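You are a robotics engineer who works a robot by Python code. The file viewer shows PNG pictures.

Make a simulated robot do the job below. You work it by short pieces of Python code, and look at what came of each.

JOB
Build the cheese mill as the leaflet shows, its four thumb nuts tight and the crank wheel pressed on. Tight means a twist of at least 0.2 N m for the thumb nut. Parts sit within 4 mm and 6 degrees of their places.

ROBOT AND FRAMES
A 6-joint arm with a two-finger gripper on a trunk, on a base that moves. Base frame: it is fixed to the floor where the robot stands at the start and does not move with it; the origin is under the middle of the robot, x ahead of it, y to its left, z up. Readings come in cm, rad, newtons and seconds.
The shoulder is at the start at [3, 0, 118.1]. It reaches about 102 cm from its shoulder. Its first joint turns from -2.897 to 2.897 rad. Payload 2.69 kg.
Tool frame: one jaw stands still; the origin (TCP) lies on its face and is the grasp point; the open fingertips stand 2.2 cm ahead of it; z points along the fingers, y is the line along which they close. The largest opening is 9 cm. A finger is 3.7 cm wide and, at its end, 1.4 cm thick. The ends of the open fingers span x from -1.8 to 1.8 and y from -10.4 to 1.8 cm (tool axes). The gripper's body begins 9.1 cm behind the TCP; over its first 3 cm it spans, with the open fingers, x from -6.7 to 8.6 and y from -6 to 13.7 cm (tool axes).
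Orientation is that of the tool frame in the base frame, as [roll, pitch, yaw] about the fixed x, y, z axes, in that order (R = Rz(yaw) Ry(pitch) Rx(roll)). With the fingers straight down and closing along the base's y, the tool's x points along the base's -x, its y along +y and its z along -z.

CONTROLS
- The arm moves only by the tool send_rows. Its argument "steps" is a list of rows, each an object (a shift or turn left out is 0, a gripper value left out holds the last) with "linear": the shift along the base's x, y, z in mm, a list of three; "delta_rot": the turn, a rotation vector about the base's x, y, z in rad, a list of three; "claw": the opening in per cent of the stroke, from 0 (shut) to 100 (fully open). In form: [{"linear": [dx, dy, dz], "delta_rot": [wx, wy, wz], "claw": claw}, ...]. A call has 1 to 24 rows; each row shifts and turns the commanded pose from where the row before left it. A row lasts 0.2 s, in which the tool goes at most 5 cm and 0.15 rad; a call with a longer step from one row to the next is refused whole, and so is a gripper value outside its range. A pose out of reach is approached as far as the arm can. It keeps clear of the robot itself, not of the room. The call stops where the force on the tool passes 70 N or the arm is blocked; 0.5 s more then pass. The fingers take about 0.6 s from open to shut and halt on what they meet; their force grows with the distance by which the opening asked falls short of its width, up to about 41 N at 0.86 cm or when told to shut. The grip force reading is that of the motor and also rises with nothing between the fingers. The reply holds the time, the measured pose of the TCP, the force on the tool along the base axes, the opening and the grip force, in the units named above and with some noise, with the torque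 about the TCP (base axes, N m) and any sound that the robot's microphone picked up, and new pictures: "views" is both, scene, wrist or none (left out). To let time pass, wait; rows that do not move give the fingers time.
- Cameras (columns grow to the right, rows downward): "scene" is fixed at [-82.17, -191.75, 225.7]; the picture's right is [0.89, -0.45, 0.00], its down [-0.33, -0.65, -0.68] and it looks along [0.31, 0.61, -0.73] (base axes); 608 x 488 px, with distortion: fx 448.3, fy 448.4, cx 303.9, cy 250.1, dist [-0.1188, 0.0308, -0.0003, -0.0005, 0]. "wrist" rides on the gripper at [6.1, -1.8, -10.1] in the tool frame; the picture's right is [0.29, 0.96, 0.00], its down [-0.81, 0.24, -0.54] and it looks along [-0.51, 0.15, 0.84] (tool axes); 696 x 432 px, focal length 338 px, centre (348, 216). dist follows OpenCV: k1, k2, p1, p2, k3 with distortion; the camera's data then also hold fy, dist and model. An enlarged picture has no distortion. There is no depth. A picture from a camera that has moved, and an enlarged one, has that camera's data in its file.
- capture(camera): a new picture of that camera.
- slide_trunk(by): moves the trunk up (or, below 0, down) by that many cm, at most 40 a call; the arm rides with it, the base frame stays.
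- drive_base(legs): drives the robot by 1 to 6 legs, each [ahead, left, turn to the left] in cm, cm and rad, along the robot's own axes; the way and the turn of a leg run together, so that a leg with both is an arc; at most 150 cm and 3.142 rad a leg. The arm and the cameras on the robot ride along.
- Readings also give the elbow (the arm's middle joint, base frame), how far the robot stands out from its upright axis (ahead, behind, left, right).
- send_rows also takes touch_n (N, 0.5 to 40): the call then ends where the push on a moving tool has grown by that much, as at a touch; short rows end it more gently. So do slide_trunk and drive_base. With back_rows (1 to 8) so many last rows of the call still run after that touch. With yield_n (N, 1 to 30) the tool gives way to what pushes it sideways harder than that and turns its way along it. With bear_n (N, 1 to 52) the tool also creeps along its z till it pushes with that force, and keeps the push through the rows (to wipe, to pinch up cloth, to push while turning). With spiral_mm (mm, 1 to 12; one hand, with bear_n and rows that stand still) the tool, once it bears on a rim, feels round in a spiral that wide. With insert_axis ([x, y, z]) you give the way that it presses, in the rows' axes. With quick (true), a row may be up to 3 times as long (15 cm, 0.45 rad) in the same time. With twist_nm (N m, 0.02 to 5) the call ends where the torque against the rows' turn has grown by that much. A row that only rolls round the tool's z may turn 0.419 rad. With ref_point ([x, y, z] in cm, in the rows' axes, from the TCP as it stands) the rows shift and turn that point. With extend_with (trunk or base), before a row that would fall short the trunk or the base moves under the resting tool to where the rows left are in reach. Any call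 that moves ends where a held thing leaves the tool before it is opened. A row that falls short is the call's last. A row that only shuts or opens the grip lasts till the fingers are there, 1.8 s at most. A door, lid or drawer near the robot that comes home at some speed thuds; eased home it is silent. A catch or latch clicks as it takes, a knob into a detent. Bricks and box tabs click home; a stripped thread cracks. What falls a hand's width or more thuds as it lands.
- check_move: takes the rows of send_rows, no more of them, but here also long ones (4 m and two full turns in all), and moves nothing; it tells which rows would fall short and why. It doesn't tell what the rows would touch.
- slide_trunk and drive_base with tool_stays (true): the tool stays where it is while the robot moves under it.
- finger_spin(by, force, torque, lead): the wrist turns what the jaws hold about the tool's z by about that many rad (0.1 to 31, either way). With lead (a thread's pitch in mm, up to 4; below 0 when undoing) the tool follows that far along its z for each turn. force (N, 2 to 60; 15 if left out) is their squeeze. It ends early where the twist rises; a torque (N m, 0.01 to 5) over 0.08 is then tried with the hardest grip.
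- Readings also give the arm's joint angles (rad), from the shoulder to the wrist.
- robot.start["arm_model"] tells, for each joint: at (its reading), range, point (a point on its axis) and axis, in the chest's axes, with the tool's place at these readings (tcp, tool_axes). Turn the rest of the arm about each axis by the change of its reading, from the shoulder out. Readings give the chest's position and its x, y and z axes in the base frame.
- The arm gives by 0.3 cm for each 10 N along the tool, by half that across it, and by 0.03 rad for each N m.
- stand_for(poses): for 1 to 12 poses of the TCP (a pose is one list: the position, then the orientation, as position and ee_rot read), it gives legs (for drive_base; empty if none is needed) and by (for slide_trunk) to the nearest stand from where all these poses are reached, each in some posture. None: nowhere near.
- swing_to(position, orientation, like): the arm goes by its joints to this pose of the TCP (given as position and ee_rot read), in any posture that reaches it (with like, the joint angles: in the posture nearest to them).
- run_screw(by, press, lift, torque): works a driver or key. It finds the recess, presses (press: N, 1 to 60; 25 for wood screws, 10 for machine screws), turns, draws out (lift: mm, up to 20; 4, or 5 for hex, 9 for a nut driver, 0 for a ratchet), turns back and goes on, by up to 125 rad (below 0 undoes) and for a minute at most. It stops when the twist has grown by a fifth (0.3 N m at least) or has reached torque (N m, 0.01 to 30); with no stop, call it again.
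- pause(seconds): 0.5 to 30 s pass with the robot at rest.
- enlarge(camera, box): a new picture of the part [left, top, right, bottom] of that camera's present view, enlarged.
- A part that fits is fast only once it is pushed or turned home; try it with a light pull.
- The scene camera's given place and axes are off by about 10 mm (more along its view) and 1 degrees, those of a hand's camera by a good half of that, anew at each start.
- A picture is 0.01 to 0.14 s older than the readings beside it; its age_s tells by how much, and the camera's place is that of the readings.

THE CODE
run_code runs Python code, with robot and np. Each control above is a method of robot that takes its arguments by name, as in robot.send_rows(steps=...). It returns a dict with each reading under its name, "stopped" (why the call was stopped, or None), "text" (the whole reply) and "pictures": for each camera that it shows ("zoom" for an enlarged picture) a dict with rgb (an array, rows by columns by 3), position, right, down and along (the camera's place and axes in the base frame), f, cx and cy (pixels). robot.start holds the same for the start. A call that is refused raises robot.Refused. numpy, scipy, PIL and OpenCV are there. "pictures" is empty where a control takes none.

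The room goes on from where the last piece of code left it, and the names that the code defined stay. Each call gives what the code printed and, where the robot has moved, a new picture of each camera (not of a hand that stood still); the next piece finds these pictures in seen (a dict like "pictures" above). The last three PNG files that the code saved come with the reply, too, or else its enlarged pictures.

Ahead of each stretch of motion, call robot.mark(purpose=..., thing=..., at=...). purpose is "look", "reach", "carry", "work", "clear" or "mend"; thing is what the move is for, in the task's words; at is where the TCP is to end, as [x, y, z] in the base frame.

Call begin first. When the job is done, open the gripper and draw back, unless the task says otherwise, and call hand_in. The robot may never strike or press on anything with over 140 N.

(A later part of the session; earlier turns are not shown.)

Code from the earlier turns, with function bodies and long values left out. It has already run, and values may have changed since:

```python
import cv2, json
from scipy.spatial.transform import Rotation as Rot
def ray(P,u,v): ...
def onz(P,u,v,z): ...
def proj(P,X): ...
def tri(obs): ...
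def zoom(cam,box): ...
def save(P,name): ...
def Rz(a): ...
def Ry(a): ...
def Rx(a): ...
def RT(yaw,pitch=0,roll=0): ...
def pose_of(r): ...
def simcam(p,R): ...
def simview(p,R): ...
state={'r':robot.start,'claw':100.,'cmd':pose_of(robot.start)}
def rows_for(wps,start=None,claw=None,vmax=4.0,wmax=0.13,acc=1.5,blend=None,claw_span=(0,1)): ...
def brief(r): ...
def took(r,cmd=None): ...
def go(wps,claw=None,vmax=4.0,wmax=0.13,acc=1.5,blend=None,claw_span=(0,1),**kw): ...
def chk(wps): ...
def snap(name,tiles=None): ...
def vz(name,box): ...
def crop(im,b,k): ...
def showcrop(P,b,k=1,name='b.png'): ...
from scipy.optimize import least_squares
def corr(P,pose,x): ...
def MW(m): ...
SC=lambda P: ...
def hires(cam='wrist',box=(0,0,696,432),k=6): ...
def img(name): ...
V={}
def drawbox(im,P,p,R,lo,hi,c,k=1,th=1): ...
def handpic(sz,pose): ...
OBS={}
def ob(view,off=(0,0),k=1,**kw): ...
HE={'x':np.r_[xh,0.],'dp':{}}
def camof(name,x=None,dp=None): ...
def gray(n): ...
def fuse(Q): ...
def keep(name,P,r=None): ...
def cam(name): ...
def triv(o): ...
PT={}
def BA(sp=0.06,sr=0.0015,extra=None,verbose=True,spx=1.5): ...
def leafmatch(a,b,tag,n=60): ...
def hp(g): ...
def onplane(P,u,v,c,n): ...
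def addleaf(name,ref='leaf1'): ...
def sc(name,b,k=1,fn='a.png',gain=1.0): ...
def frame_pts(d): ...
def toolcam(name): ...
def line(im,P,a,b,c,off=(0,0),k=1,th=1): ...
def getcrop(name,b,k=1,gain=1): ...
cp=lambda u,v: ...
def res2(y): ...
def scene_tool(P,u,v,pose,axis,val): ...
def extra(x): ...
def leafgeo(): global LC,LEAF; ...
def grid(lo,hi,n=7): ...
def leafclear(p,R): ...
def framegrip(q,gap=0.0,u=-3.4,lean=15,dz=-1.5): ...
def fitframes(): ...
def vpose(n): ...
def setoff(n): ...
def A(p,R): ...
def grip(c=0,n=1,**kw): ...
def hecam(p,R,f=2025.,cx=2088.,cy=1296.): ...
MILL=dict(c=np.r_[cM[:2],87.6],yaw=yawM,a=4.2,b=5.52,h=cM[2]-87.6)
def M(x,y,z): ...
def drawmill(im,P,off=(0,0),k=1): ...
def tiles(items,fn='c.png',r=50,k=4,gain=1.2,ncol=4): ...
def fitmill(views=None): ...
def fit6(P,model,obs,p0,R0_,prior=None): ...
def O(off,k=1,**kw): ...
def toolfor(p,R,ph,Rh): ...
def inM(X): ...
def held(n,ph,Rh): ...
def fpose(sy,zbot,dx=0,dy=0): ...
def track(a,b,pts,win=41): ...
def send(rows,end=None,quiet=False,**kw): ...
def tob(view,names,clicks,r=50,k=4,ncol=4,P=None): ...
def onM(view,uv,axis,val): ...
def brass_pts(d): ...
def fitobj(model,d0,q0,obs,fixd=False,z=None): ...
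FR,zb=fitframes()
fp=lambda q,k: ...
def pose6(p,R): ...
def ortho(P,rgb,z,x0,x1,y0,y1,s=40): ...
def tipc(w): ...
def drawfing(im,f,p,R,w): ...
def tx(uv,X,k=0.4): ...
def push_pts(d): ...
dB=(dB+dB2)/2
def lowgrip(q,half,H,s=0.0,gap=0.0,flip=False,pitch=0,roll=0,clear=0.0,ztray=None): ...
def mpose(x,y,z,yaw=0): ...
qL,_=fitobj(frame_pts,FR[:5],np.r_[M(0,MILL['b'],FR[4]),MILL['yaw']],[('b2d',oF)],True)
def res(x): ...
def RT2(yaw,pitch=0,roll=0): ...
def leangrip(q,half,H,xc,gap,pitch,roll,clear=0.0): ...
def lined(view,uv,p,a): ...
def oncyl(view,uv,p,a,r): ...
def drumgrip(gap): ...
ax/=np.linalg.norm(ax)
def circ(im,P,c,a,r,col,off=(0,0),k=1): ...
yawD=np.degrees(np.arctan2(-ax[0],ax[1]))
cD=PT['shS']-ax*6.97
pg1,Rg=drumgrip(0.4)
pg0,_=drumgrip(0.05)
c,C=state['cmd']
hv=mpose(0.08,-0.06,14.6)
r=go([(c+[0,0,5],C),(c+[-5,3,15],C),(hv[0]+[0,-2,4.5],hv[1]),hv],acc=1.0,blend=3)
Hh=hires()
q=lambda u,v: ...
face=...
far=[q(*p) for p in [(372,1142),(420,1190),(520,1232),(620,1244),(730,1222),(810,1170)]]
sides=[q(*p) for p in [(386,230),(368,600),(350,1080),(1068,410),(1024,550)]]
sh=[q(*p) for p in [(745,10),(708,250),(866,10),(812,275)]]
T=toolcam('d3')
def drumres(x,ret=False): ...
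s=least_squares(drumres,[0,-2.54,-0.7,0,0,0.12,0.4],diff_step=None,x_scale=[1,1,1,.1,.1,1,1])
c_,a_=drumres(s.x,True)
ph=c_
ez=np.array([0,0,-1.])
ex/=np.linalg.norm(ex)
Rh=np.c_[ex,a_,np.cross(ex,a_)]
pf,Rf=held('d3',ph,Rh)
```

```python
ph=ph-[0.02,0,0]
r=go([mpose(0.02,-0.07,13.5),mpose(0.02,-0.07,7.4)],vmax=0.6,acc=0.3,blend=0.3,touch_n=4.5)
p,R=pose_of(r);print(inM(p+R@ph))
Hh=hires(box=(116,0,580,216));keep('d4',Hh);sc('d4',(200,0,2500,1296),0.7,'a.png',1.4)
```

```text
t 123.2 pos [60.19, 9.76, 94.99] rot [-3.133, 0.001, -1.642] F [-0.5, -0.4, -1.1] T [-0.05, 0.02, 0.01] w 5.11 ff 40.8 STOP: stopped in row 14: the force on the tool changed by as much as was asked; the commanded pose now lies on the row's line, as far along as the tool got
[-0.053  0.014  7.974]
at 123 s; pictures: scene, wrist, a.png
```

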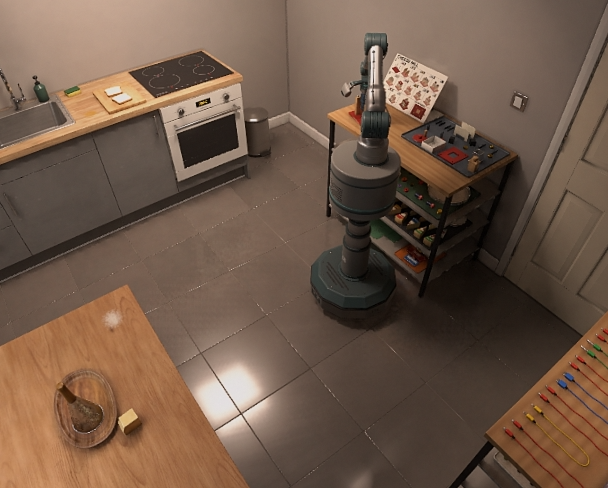

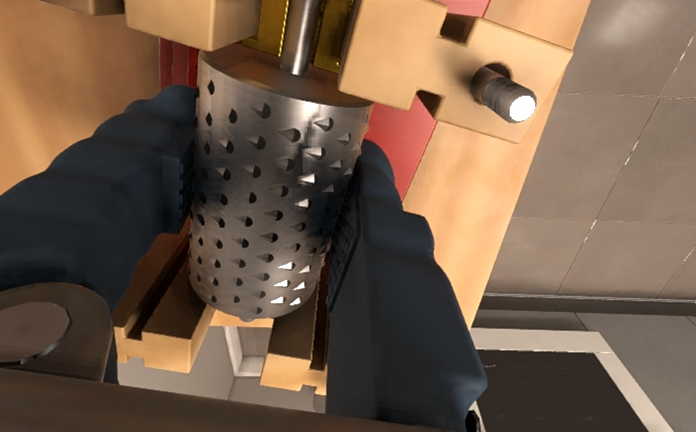

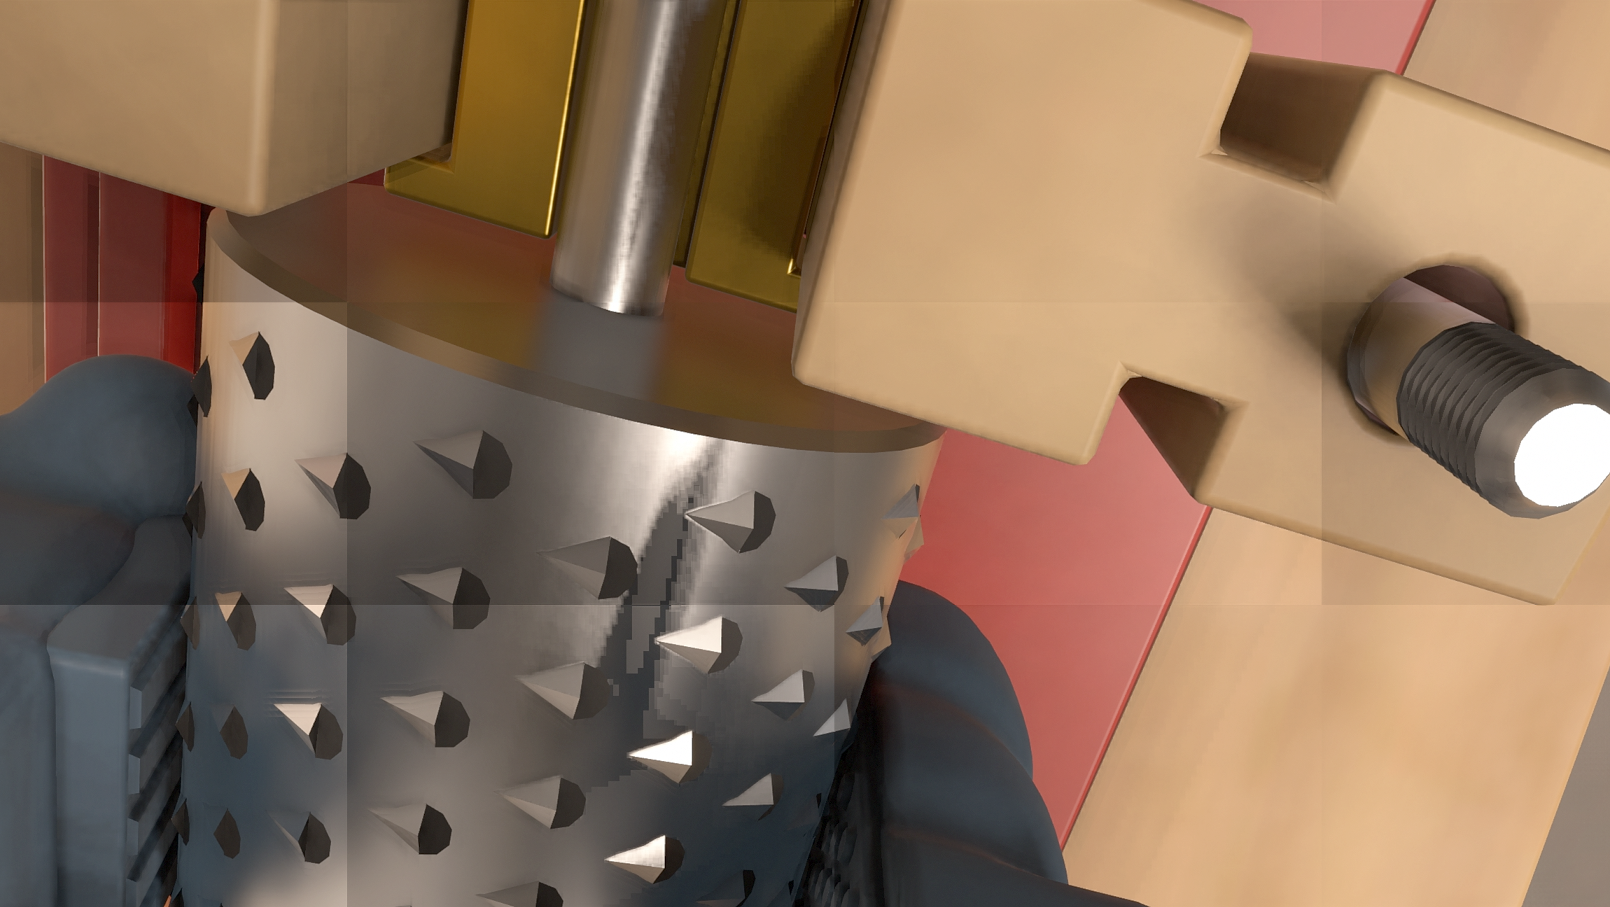

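```python
a=np.hstack([getcrop('tray1',(1370,690,1630,950),3,2.4),getcrop('tray1',(1850,600,2110,860),3,2.4)]);save(a,'a.png')
b=np.hstack([getcrop('f1',(470,380,890,720),2,2.4),getcrop('m7',(200,960,540,1300),2,2.4)]);save(b,'b.png')
print(img('b1b').shape);save(getcrop('b1a',(1800,0,2500,400),2,2.2),'c.png')
```

```text
(1728, 2088, 3)
at 123 s; pictures: a.png, b.png, c.png
```

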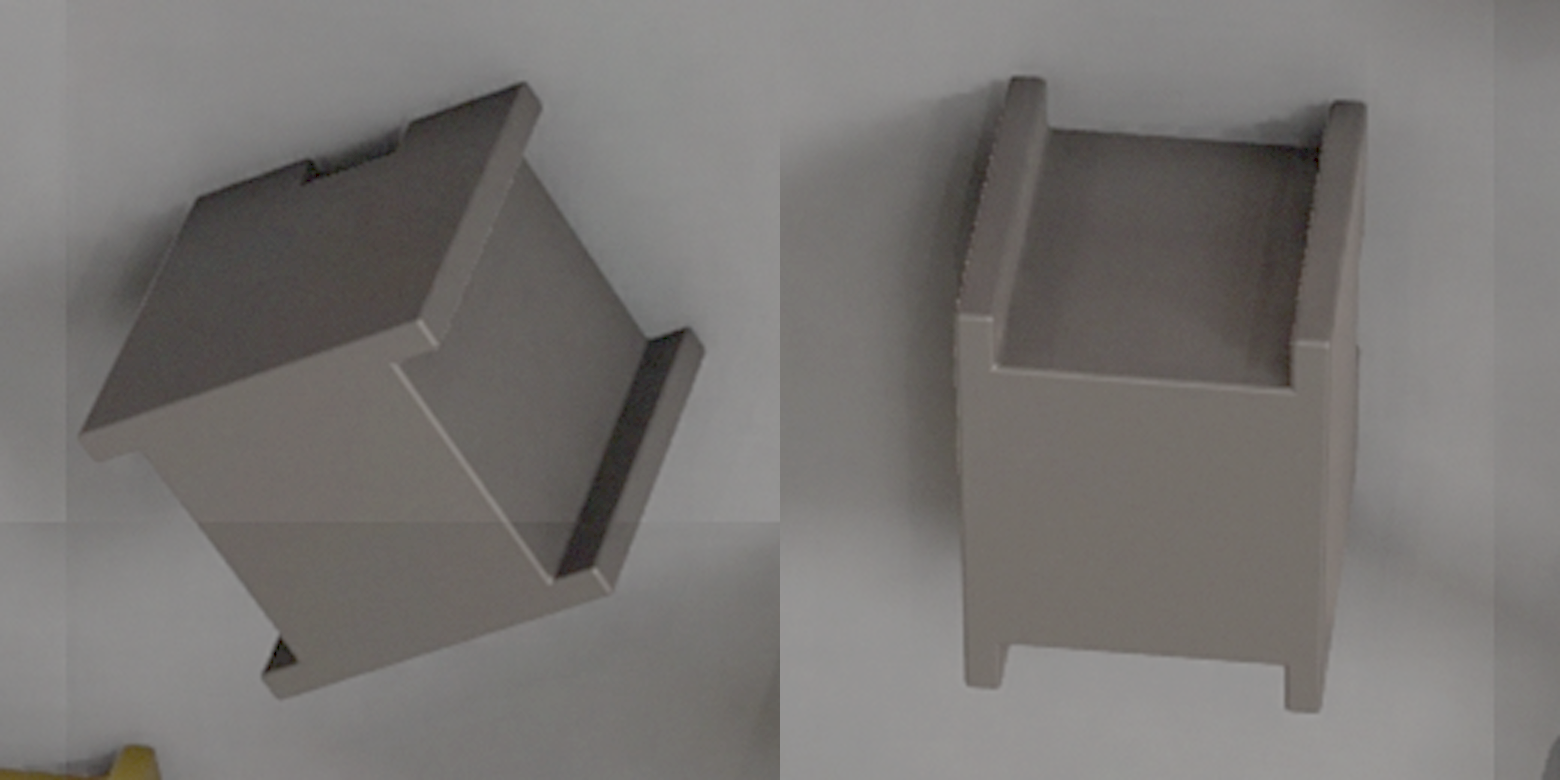

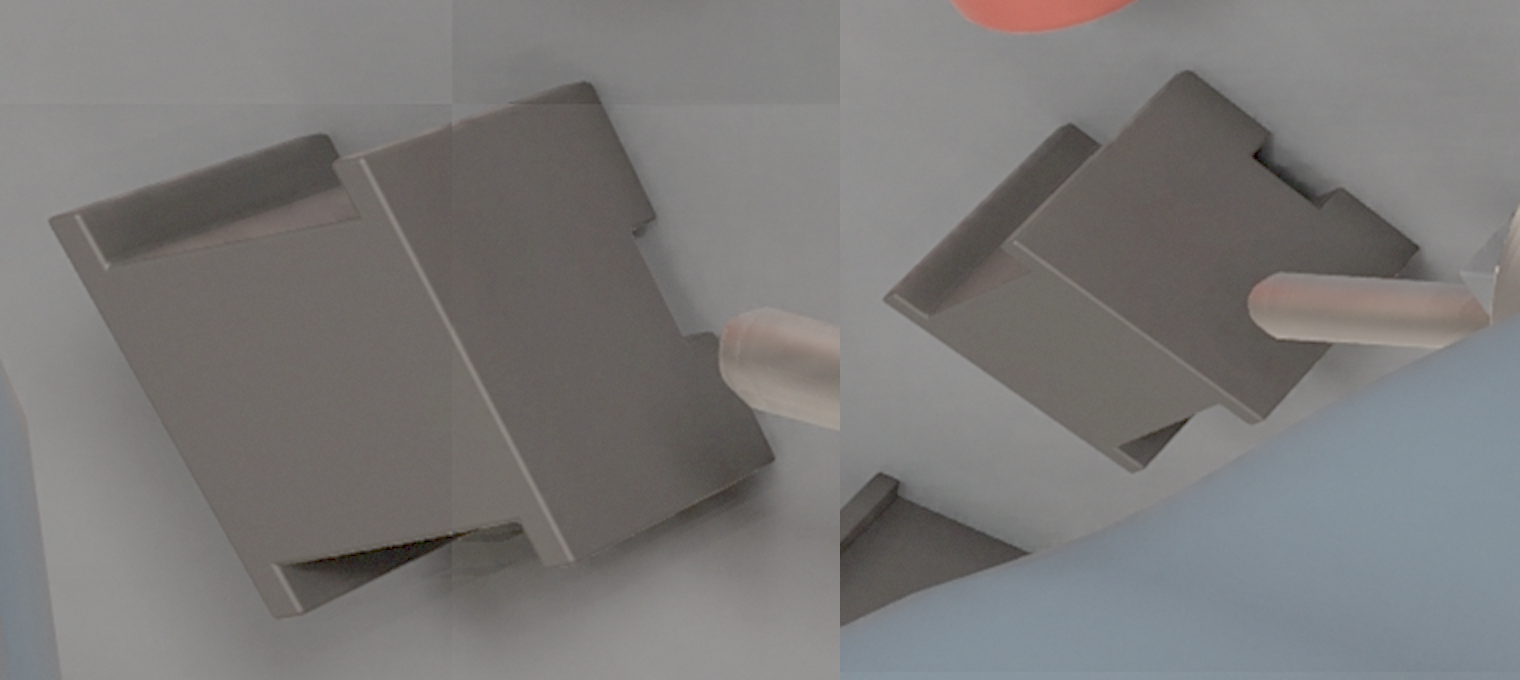

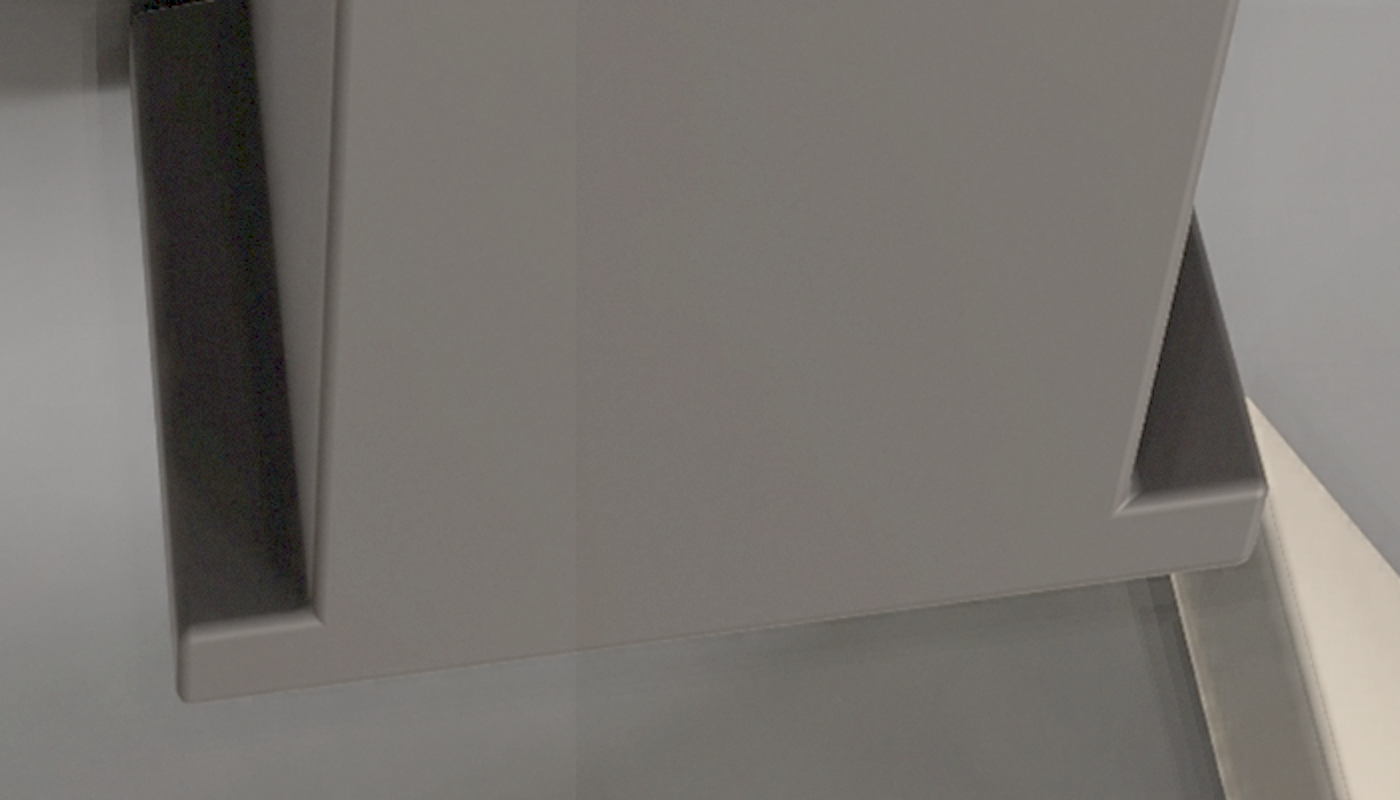

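```python
k1=[('tray1',O((1850-260,600),3,fr=(958,316),fri=(994,317),frk=(995,366),flk=(1291,388),fli=(1294,342),fl=(1331,344),br=(964,687),bri=(1000,689),brk=(1005,643),blk=(1284,665),bli=(1284,711),bl=(1322,713),fr0=(1011,76),fl0=(1367,101))),
('f1',O((470,380),2,fr=(48,219),fri=(80,214),frk=(109,269),flk=(361,217),fli=(333,160),fl=(365,156),br=(274,618),bri=(304,613),bl=(575,562),bli=(544,566),fl0=(592,81),bl0=(776,461),fri0=(330,133))),
('m7',O((200-420,960),2,fr=(882,299),fl=(1018,240),br=(1134,473),bl=(1264,421),fl0=(1189,69),bl0=(1420,249)))]
k2=[('tray1',O((1370,690),3,fr=(420,318),fri=(440,346),frk=(394,363),br=(78,436),bri=(96,463),brk=(140,451),fl=(613,593),fli=(596,567),flk=(554,581),bl=(280,701),bli=(260,675),blk=(298,660),fr0=(527,80),br0=(198,196),fl0=(706,350),fli0=(690,326))),
('b1a',O((1800,0),2,bl=(180,705),bli=(180,630),blk=(314,615),flk=(1128,503),fli=(1270,482),fl=(1250,563)))]
d0=np.array(dB);d0[2]=3.4
qK1,dK1=fitobj(brass_pts,d0,[91.8,-34,86.2,35],k1);qK2,dK2=fitobj(brass_pts,d0,[101,-41,86.2,-30],k2);dK=(dK1+dK2)/2
im,f=ortho(camof('tray1'),img('tray1'),86.25,80,110,-52,-24)
for qq in (qK1,qK2):
    drawfing(im,f,qq[:3]+Rz(qq[3])@[0,1.33+0.25,0],RT(qq[3]),3.3)
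    cv2.polylines(im,[np.array([f(qq[:3]+Rz(qq[3])@brass_pts(dK)[k]) for k in ('fr','fl','bl','br')])],True,(255,255,0),1)
for k in ('pA1','pA2','pB1','pB2','n1'): cv2.circle(im,f(PT[k]),4,(0,255,255),-1)
save(im,'a.png');print([PT[k] for k in ('pA1','pA2','pB1','pB2')])
```

```text
res 0.47601583566332434 2.2596132922099637 [ 92.061 -34.172  86.305  34.849   3.157   2.675   3.254   2.354   2.133   0.95    0.462]
res 0.3737728748439649 0.966103041531019 [101.349 -41.504  86.298 -30.52    3.169   2.677   3.269   2.369   2.141   0.95    0.462]
[array([101.175, -37.483,  92.79 ]), array([ 99.361, -27.869,  92.824]), array([107.083, -36.502,  92.82 ]), array([105.261, -26.878,  92.869])]
at 123 s; pictures: a.png
```

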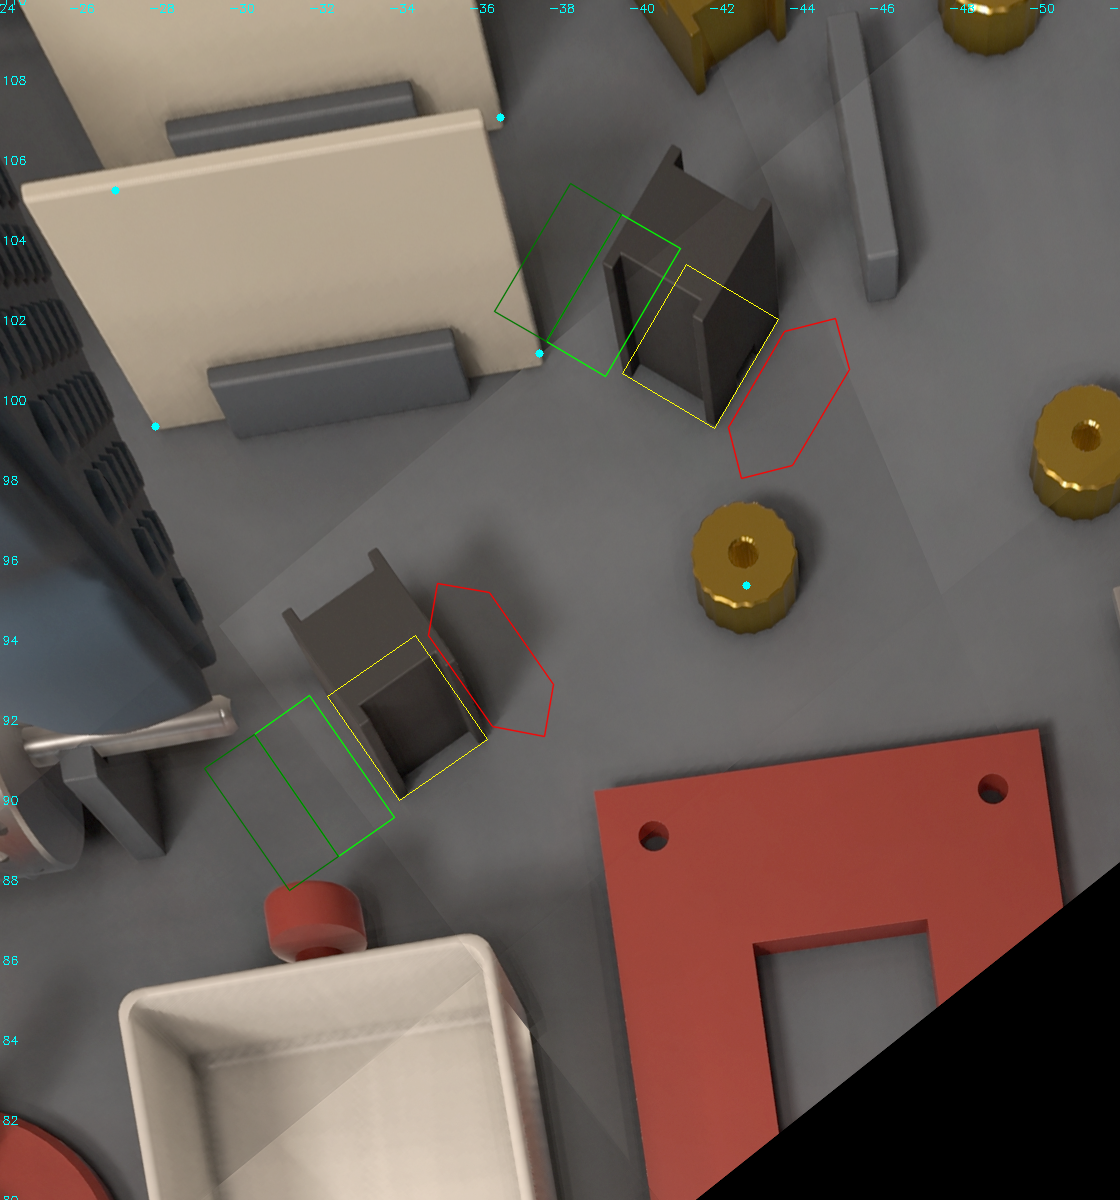

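```python
def blockgrip(qq,gap,s=0.0): return qq[:3]+Rz(qq[3])@[s,dK[1]/2+gap,dK[2]+0.3],RT(qq[3])
pg,Rg=blockgrip(qK2,0.3,0.15)
robot.mark(purpose='clear',thing='drum',at=list(state['cmd'][0]+[0,0,10]))
r=grip(66);c,C=state['cmd']
r=go([(c+C[:,1]*0.35+[0,0,0.6],C),(c+C[:,1]*0.35+[0,0,10],C)],vmax=3,acc=1.2,blend=0.5)
Hh=hires(box=(116,0,580,288));keep('m10',Hh)
robot.mark(purpose='reach',thing='black bearing block',at=list(pg))
state['off']=(np.array([0.07,0.0,0.25]),np.eye(3))
wps=[([76,-18,106],RT(25)),A(pg+[-3,1,12],RT(-25)),A(pg+[0,0,6.5],Rg)];chk(wps)
r=go(wps,claw=38,blend=4,wmax=0.145)
Hh=hires(box=(116,0,696,216));keep('k2a',Hh);print(V['k2a']['pose'][0]-pg)
sc('k2a',(0,0,3480,1296),0.48,'a.png',1.8);sc('m10',(0,0,2784,1728),0.5,'b.png',1.2)
```

```text
t 124.1 pos [60.17, 9.71, 94.99] rot [-3.133, 0.001, -1.642] F [0.0, -0.5, -0.1] T [0.03, 0.01, 0.0] w 5.92 ff 0.2 STOP: None
t 125.7 pos [59.96, 9.74, 105.17] rot [-3.133, 0.001, -1.641] F [0.7, -0.4, -1.0] T [0.01, 0.01, 0.01] w 5.92 ff 0.0 STOP: None
every row is in reach
t 130.7 pos [102.22, -40.29, 96.37] rot [-3.142, 0.002, 2.607] F [0.6, 1.2, 0.1] T [-0.04, -0.01, 0.0] w 3.42 ff 0.0 STOP: None
[-0.086 -0.069  6.471]
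at 131 s; pictures: scene, wrist, a.png, b.png
```

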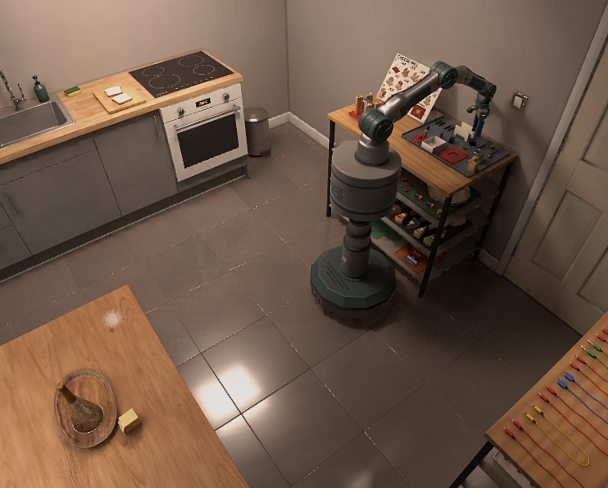

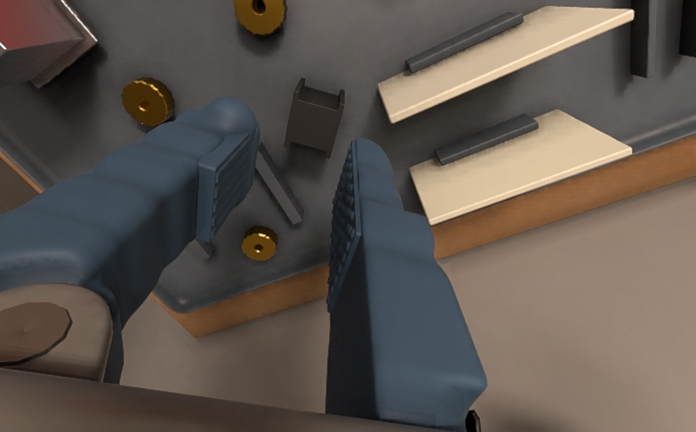

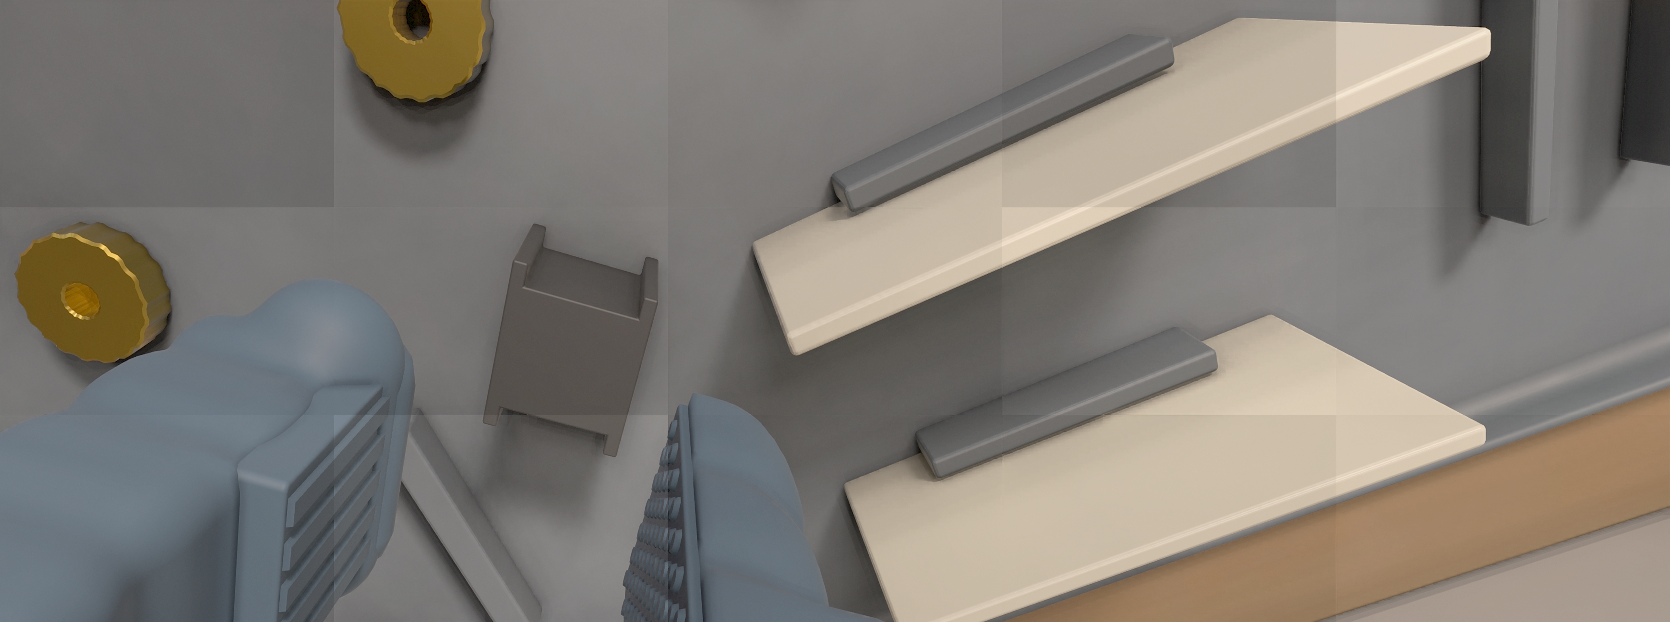

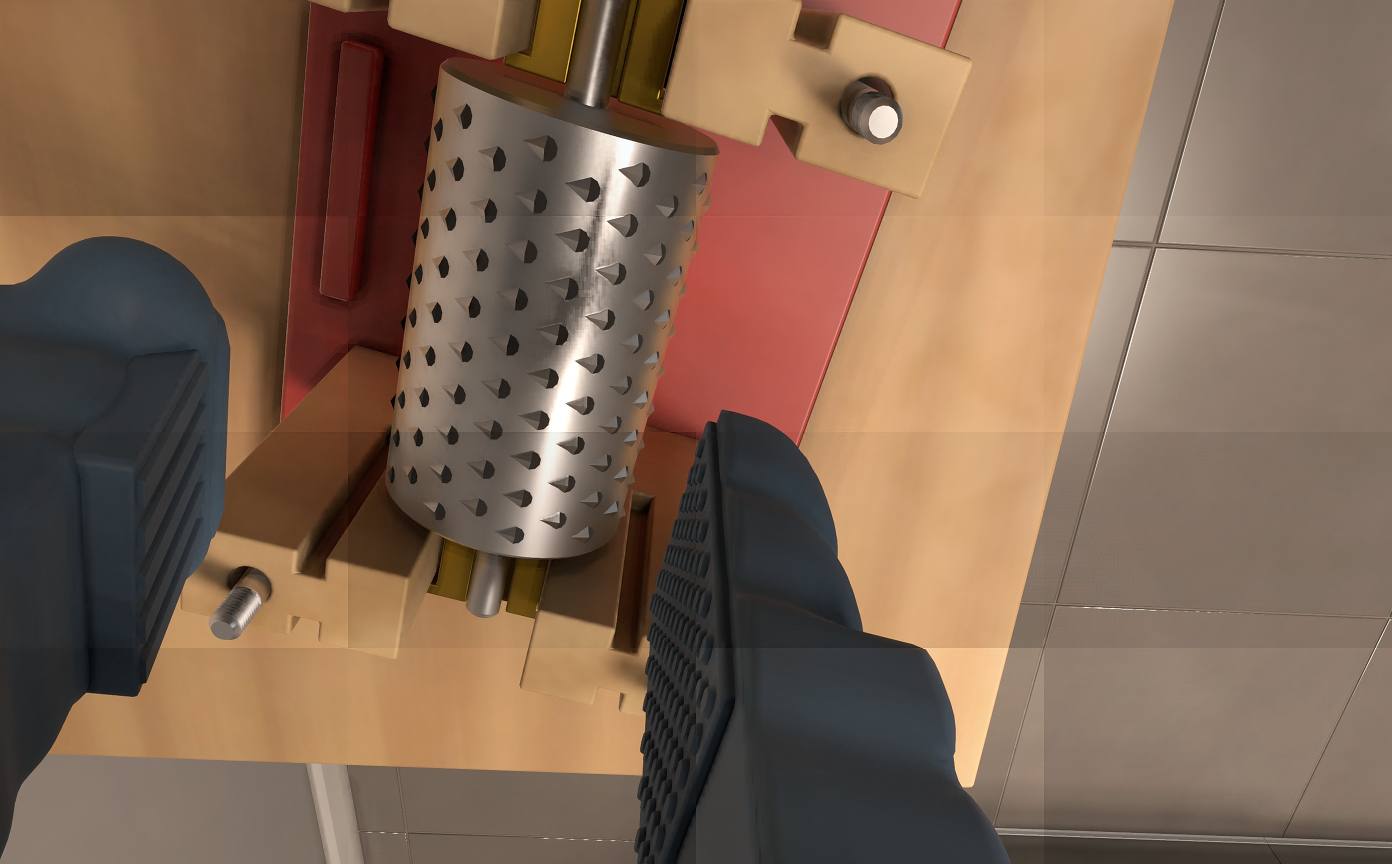

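```python
def link(tag,obs):
    ks={k for _,o in obs for k in o}
    for k in ks:
        o={vn:tuple(oo[k]) for vn,oo in obs if k in oo}
        if len(o)>1: OBS[tag+k]=o
k2.append(('k2a',O((0,0),0.48,fr=(513,261),fl=(657,301),br=(482,423),bl=(615,457),frk=(523,286),flk=(640,319),brk=(498,407),blk=(607,434),fr0=(534,223),fl0=(659,260))))
link('K2',k2);link('K1',k1)
for k in ('k1a','k1c','k1d'): OBS.pop(k,None)
ob('k2a',k=0.48,n3=(80,300),n1=(411,17),pA1=(795,356),pA2=(1491,53),pB2=(1486,442))
ob('m10',k=0.5,tFR=(883,121),tBL=(223,630))
BA(extra=extra,verbose=False);fitmill();print(HE['x'],HE['dp']['k2a'])
qK2,_=fitobj(brass_pts,dK,qK2,k2,True);setoff('k2a')
pg1,Rg=blockgrip(qK2,0.3,0.15);pg0,_=blockgrip(qK2,0.05,0.15)
print('panel end in tool',Rg.T@(PT['pA1']-pg1))
r=go([A(pg1+[0,0,0.8],Rg),A(pg0,Rg)],vmax=2,acc=0.8,blend=0.6)
r=grip(0);assert 2.5<r['grip_width']<2.8
Rh=Rg.T@Rz(qK2[3]);ph=Rg.T@(qK2[:3]-pg0)+[0,0.05,0]
c,C=state['cmd'];state['off']=(np.array([0.12,0.0,0.25]),np.eye(3))
robot.mark(purpose='carry',thing='black bearing block',at=list(mpose(0,MILL['b'],8.0)[0]))
hv=mpose(0.03,5.45,12.3)
r=go([(c+[0,0,9],C),(c+[-8,6,17],C),(hv[0]+[1,-4,3.5],hv[1]),hv],acc=1.0,blend=3)
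Hh=hires(box=(116,0,464,288));keep('k2b',Hh)
sc('k2b',(600,0,1800,1728),0.9,'a.png',1.7)
```

```text
mill [62.706  9.526 87.71  -4.268  4.201  5.5   12.923] 0.9109541338677196
[-0.01  -0.005  0.013  0.143  0.265 -1.175 -0.001] [ 0.016  0.047 -0.004 -0.    -0.001  0.003]
res 0.6842964165443008 4.12301866268318 [101.339 -41.504  86.306 -30.426]
cmd-actual [0.141 0.022 0.283] [ 0.001  0.003 -0.002]
panel end in tool [ 2.334  1.724 -2.934]
t 132.4 pos [101.95, -40.36, 89.97] rot [-3.142, 0.002, 2.607] F [0.2, -0.4, 0.6] T [-0.02, 0.0, 0.03] w 3.42 ff 0.0 STOP: None
t 133.2 pos [101.99, -40.33, 89.97] rot [-3.142, 0.002, 2.607] F [0.1, 0.5, 1.2] T [0.03, 0.01, -0.01] w 2.61 ff 40.7 STOP: None
t 140.0 pos [63.41, 16.08, 103.65] rot [-3.141, -0.002, 3.072] F [0.5, -0.9, -0.2] T [0.0, 0.0, 0.0] w 2.61 ff 41.1 STOP: None
at 140 s; pictures: scene, wrist, a.png
```

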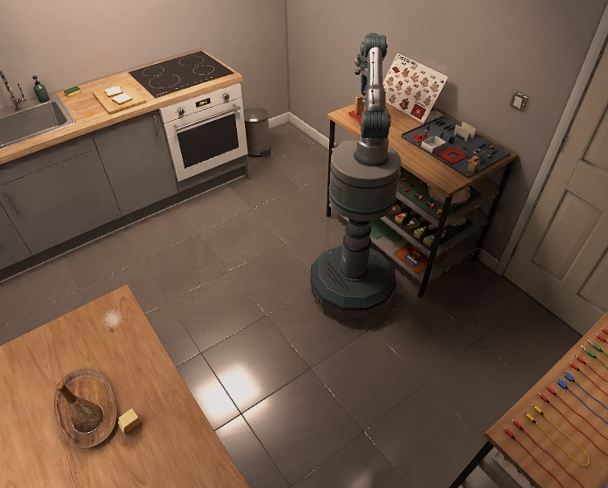

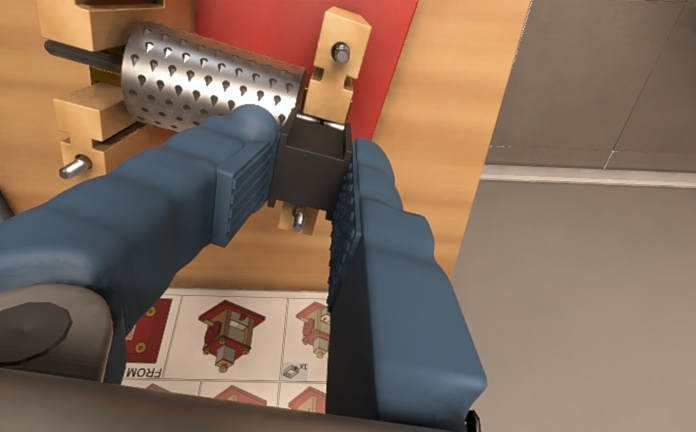

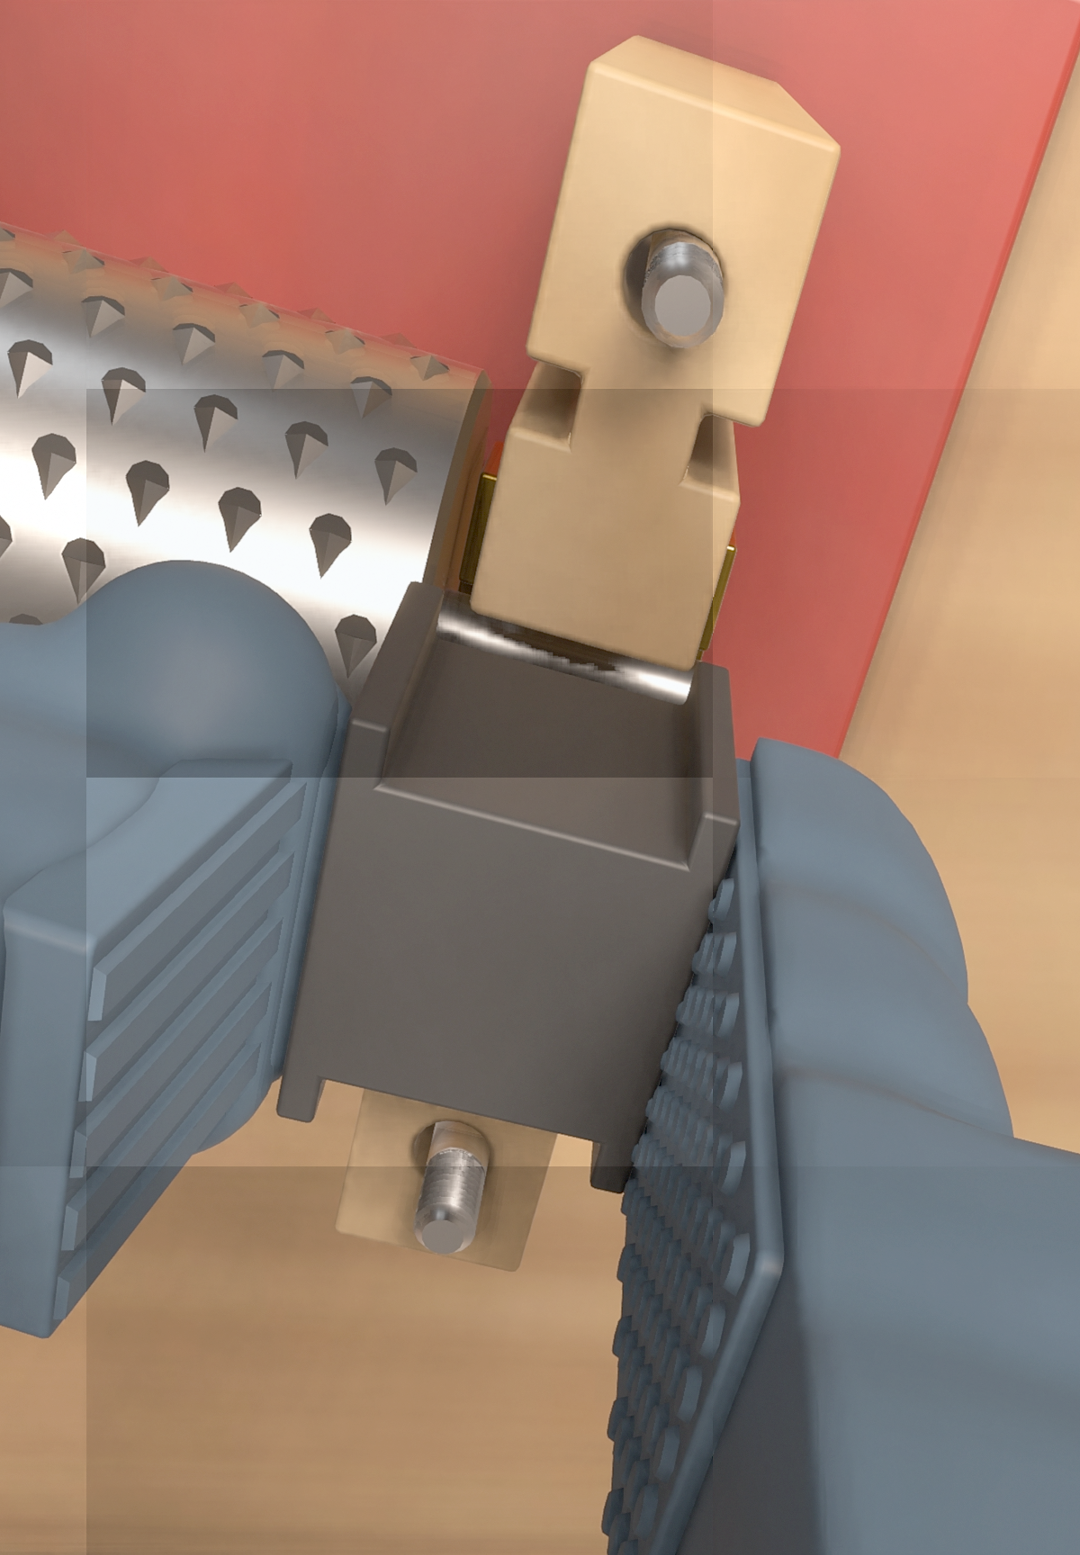

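```python
ob('k2b',(600,0),0.9,tFL=(682,306),tBL=(444,1236));BA(extra=extra,verbose=False);fitmill();print(HE['dp']['k2b'])
oF=O((600,0),0.9,fr=(589,64),fl=(842,149),nfr=(469,609),nfl=(692,673),br=(334,1230),bl=(517,1273),dfr=(636,34),dfl=(778,82))
qL,_=fitobj(frame_pts,FR[:5],qL,[('k2b',oF)],True);nL=inM(qL[:3]);print('frame in M',nL,qL[3]-MILL['yaw'])
oh=O((600,0),0.9,fr=(351,718),fri=(389,728),frk=(381,785),flk=(686,866),fli=(702,814),fl=(740,823),br=(275,1114),bri=(312,1123),brk=(323,1077),blk=(598,1141),bli=(589,1187),bl=(624,1195),fr0=(411,580),fri0=(447,590),fl0=(728,669))
ph0,Rh0=ph,Rh;ph,Rh=fit6(toolcam('k2b'),brass_pts(dK),oh,ph0,Rh0);print(ph0,ph,np.degrees(Rot.from_matrix(Rh@Rh0.T).as_rotvec()))
pf,Rf=held('k2b',ph,Rh);print(inM(pf),np.degrees(Rot.from_matrix(Rz(MILL['yaw']).T@Rf).as_rotvec()));setoff('k2b')
print('drum end',oncyl('k2b',np.array([600+440/.9,520/.9]),M(0.03,0,7.92),Rz(MILL['yaw'])[:,1],2.42),'brass face',onM('k2b',np.array([600+482/.9,474/.9]),2,7.98))
```

```text
mill [62.708  9.531 87.705 -4.271  4.201  5.502 12.924] 0.9142461967769911
[-0.002 -0.055  0.032 -0.    -0.    -0.001]
res 1.8790738935916718 4.296918974692996 [63.195 14.938 99.099 -4.302]
frame in M [ 0.083  5.428 11.393] -0.030581415707186643
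fit 1.1204473926329457 3.9723318157002723
[ 0.15  -1.338  3.562] [ 0.159 -1.295  3.694] [0.442 0.225 0.219]
[ 0.026  5.316 12.206] [-0.5    0.362  0.044]
cmd-actual [0.122 0.167 0.218] [ 0.001 -0.002 -0.005]
drum end 3.9448462504291095 brass face [-1.523  4.138  7.98 ]
at 140 s; pictures: none, as the robot has not moved
```

```python
r=go([mpose(0.06,5.45,11.75),mpose(0.06,5.45,7.8)],vmax=0.5,acc=0.2,blend=0.1,touch_n=3.5)
p,R=pose_of(r);print(inM(p+R@ph))
```

```text
t 142.6 pos [63.42, 16.3, 100.1] rot [3.139, 0.007, 3.07] F [-0.2, -0.1, 0.0] T [0.02, 0.0, 0.02] w 2.61 ff 40.6 STOP: stopped in row 11: the force on the tool changed by as much as was asked; the commanded pose now lies on the row's line, as far along as the tool got
[0.076 5.518 8.696]
at 143 s; pictures: scene, wrist
```

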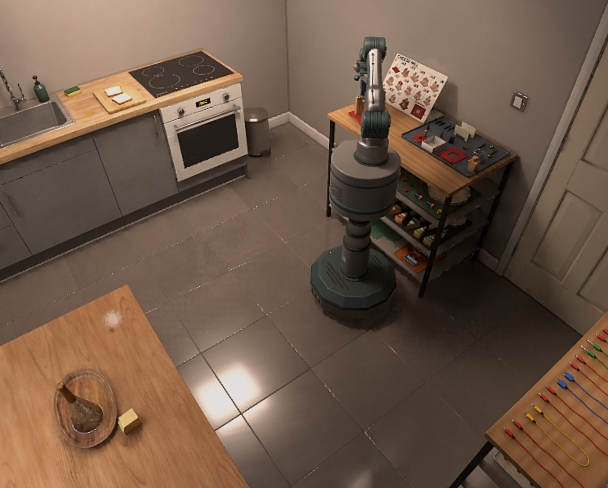

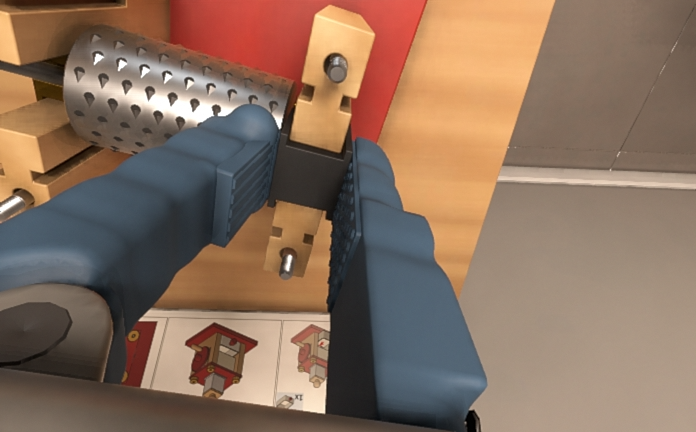

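```python
robot.mark(purpose='clear',thing='black bearing block',at=list(state['cmd'][0]+[0,0,5]))
r=send([{'linear':[0,0,1.5],'claw':37.},{'linear':[float(x) for x in state['cmd'][1][:,1]*2.5]}])
c,C=state['cmd'];r=go([(c+[0,0,4.5],C)],vmax=3,acc=1.2)
Hh=hires(box=(116,0,464,288));keep('k2c',Hh)
sc('k2c',(700,100,1700,1500),1,'a.png',1.7)
```

```text
t 143.6 pos [63.37, 16.35, 100.21] rot [3.135, 0.011, 3.07] F [-1.0, 0.2, 1.0] T [-0.02, 0.01, -0.02] w 3.27 ff 0.0 STOP: None
t 144.8 pos [63.45, 16.39, 104.69] rot [3.135, 0.011, 3.07] F [0.3, -0.3, 0.4] T [0.03, 0.02, -0.03] w 3.27 ff 0.1 STOP: None
at 145 s; pictures: scene, wrist, a.png
```

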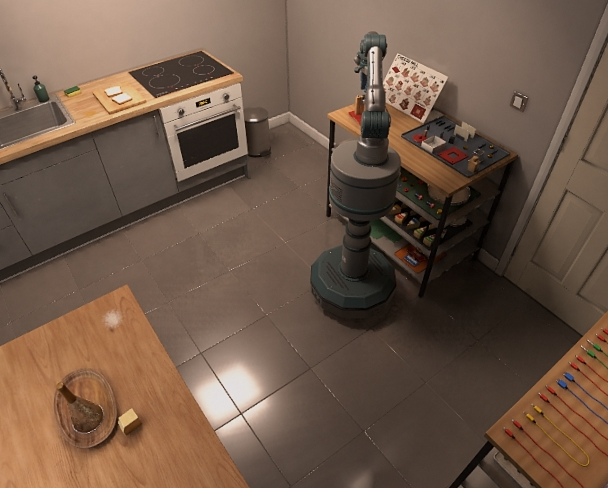

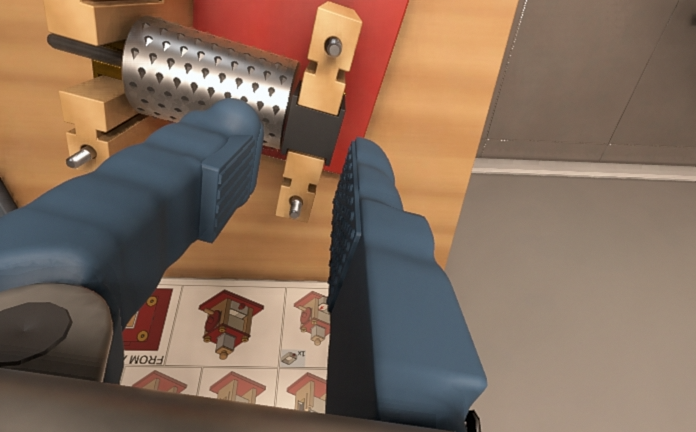

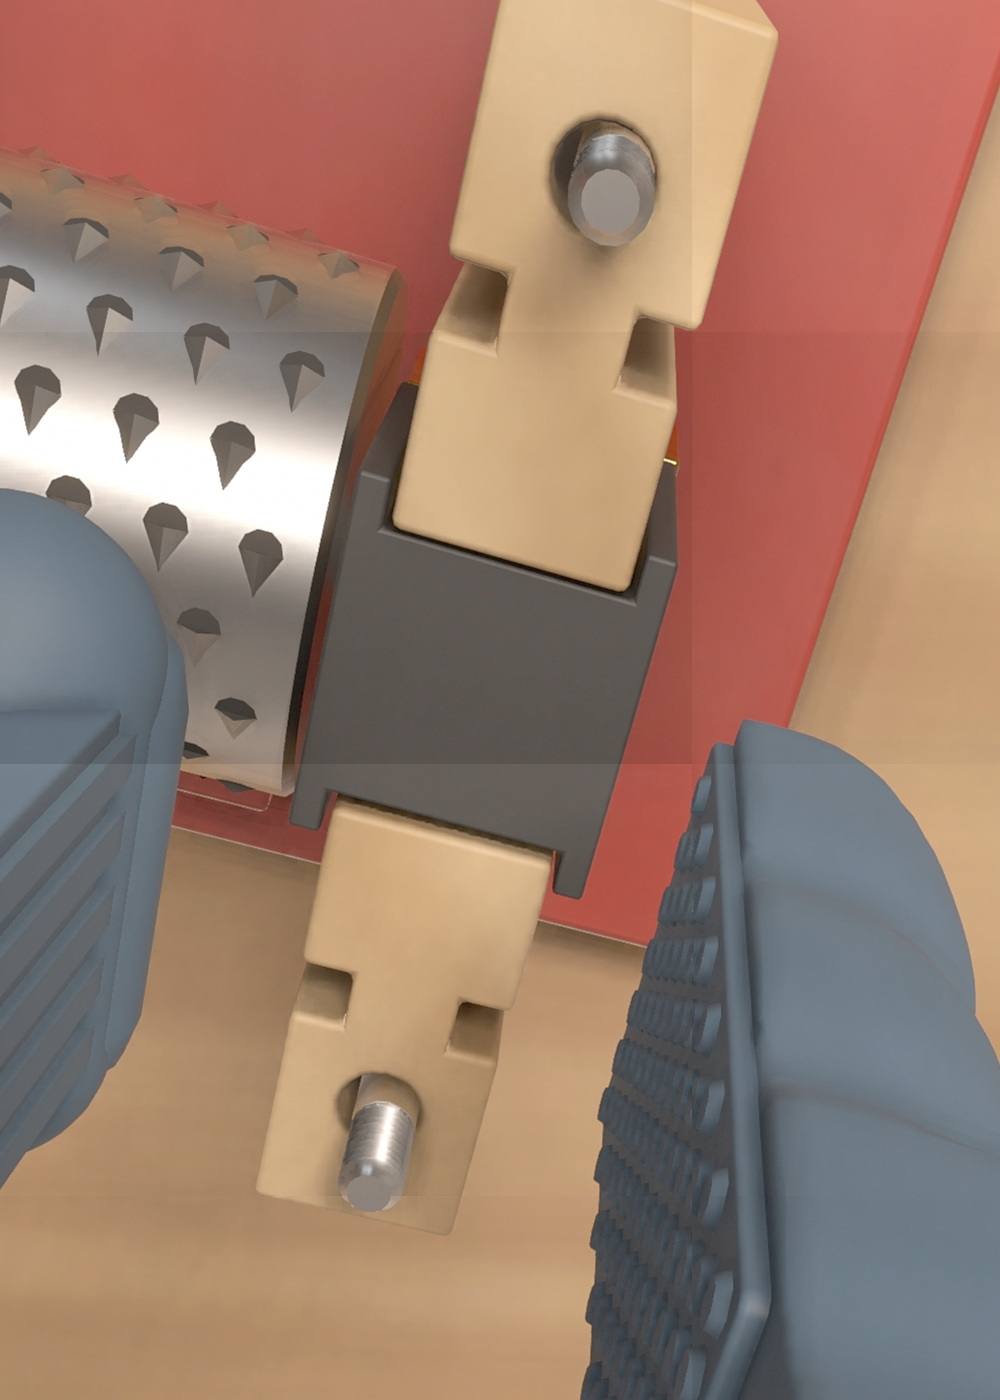

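```python
qK1,_=fitobj(brass_pts,dK,qK1,k1,True)
pg,Rg=blockgrip(qK1,0.3)
robot.mark(purpose='reach',thing='black bearing block',at=list(pg))
state['off']=(np.array([0.1,0.0,0.3]),np.eye(3))
r=go([([68,6,106],RT(2)),A(pg+[-3,4,12],RT(31)),A(pg+[0,0,6.0],Rg)],claw=38,blend=4)
Hh=hires(box=(116,0,696,288));keep('k1a',Hh);print(V['k1a']['pose'][0]-pg)
sc('k1a',(0,0,3480,1728),0.48,'a.png',1.8)
```

```text
res 0.4599783527778278 1.909021561480677 [ 92.067 -34.176  86.307  34.826]
t 149.8 pos [90.99, -32.84, 96.01] rot [-3.138, 0.005, -2.536] F [0.1, -0.6, 0.3] T [0.0, 0.03, 0.02] w 3.39 ff 0.0 STOP: None
[-0.035 -0.063  5.992]
at 150 s; pictures: scene, wrist, a.png
```

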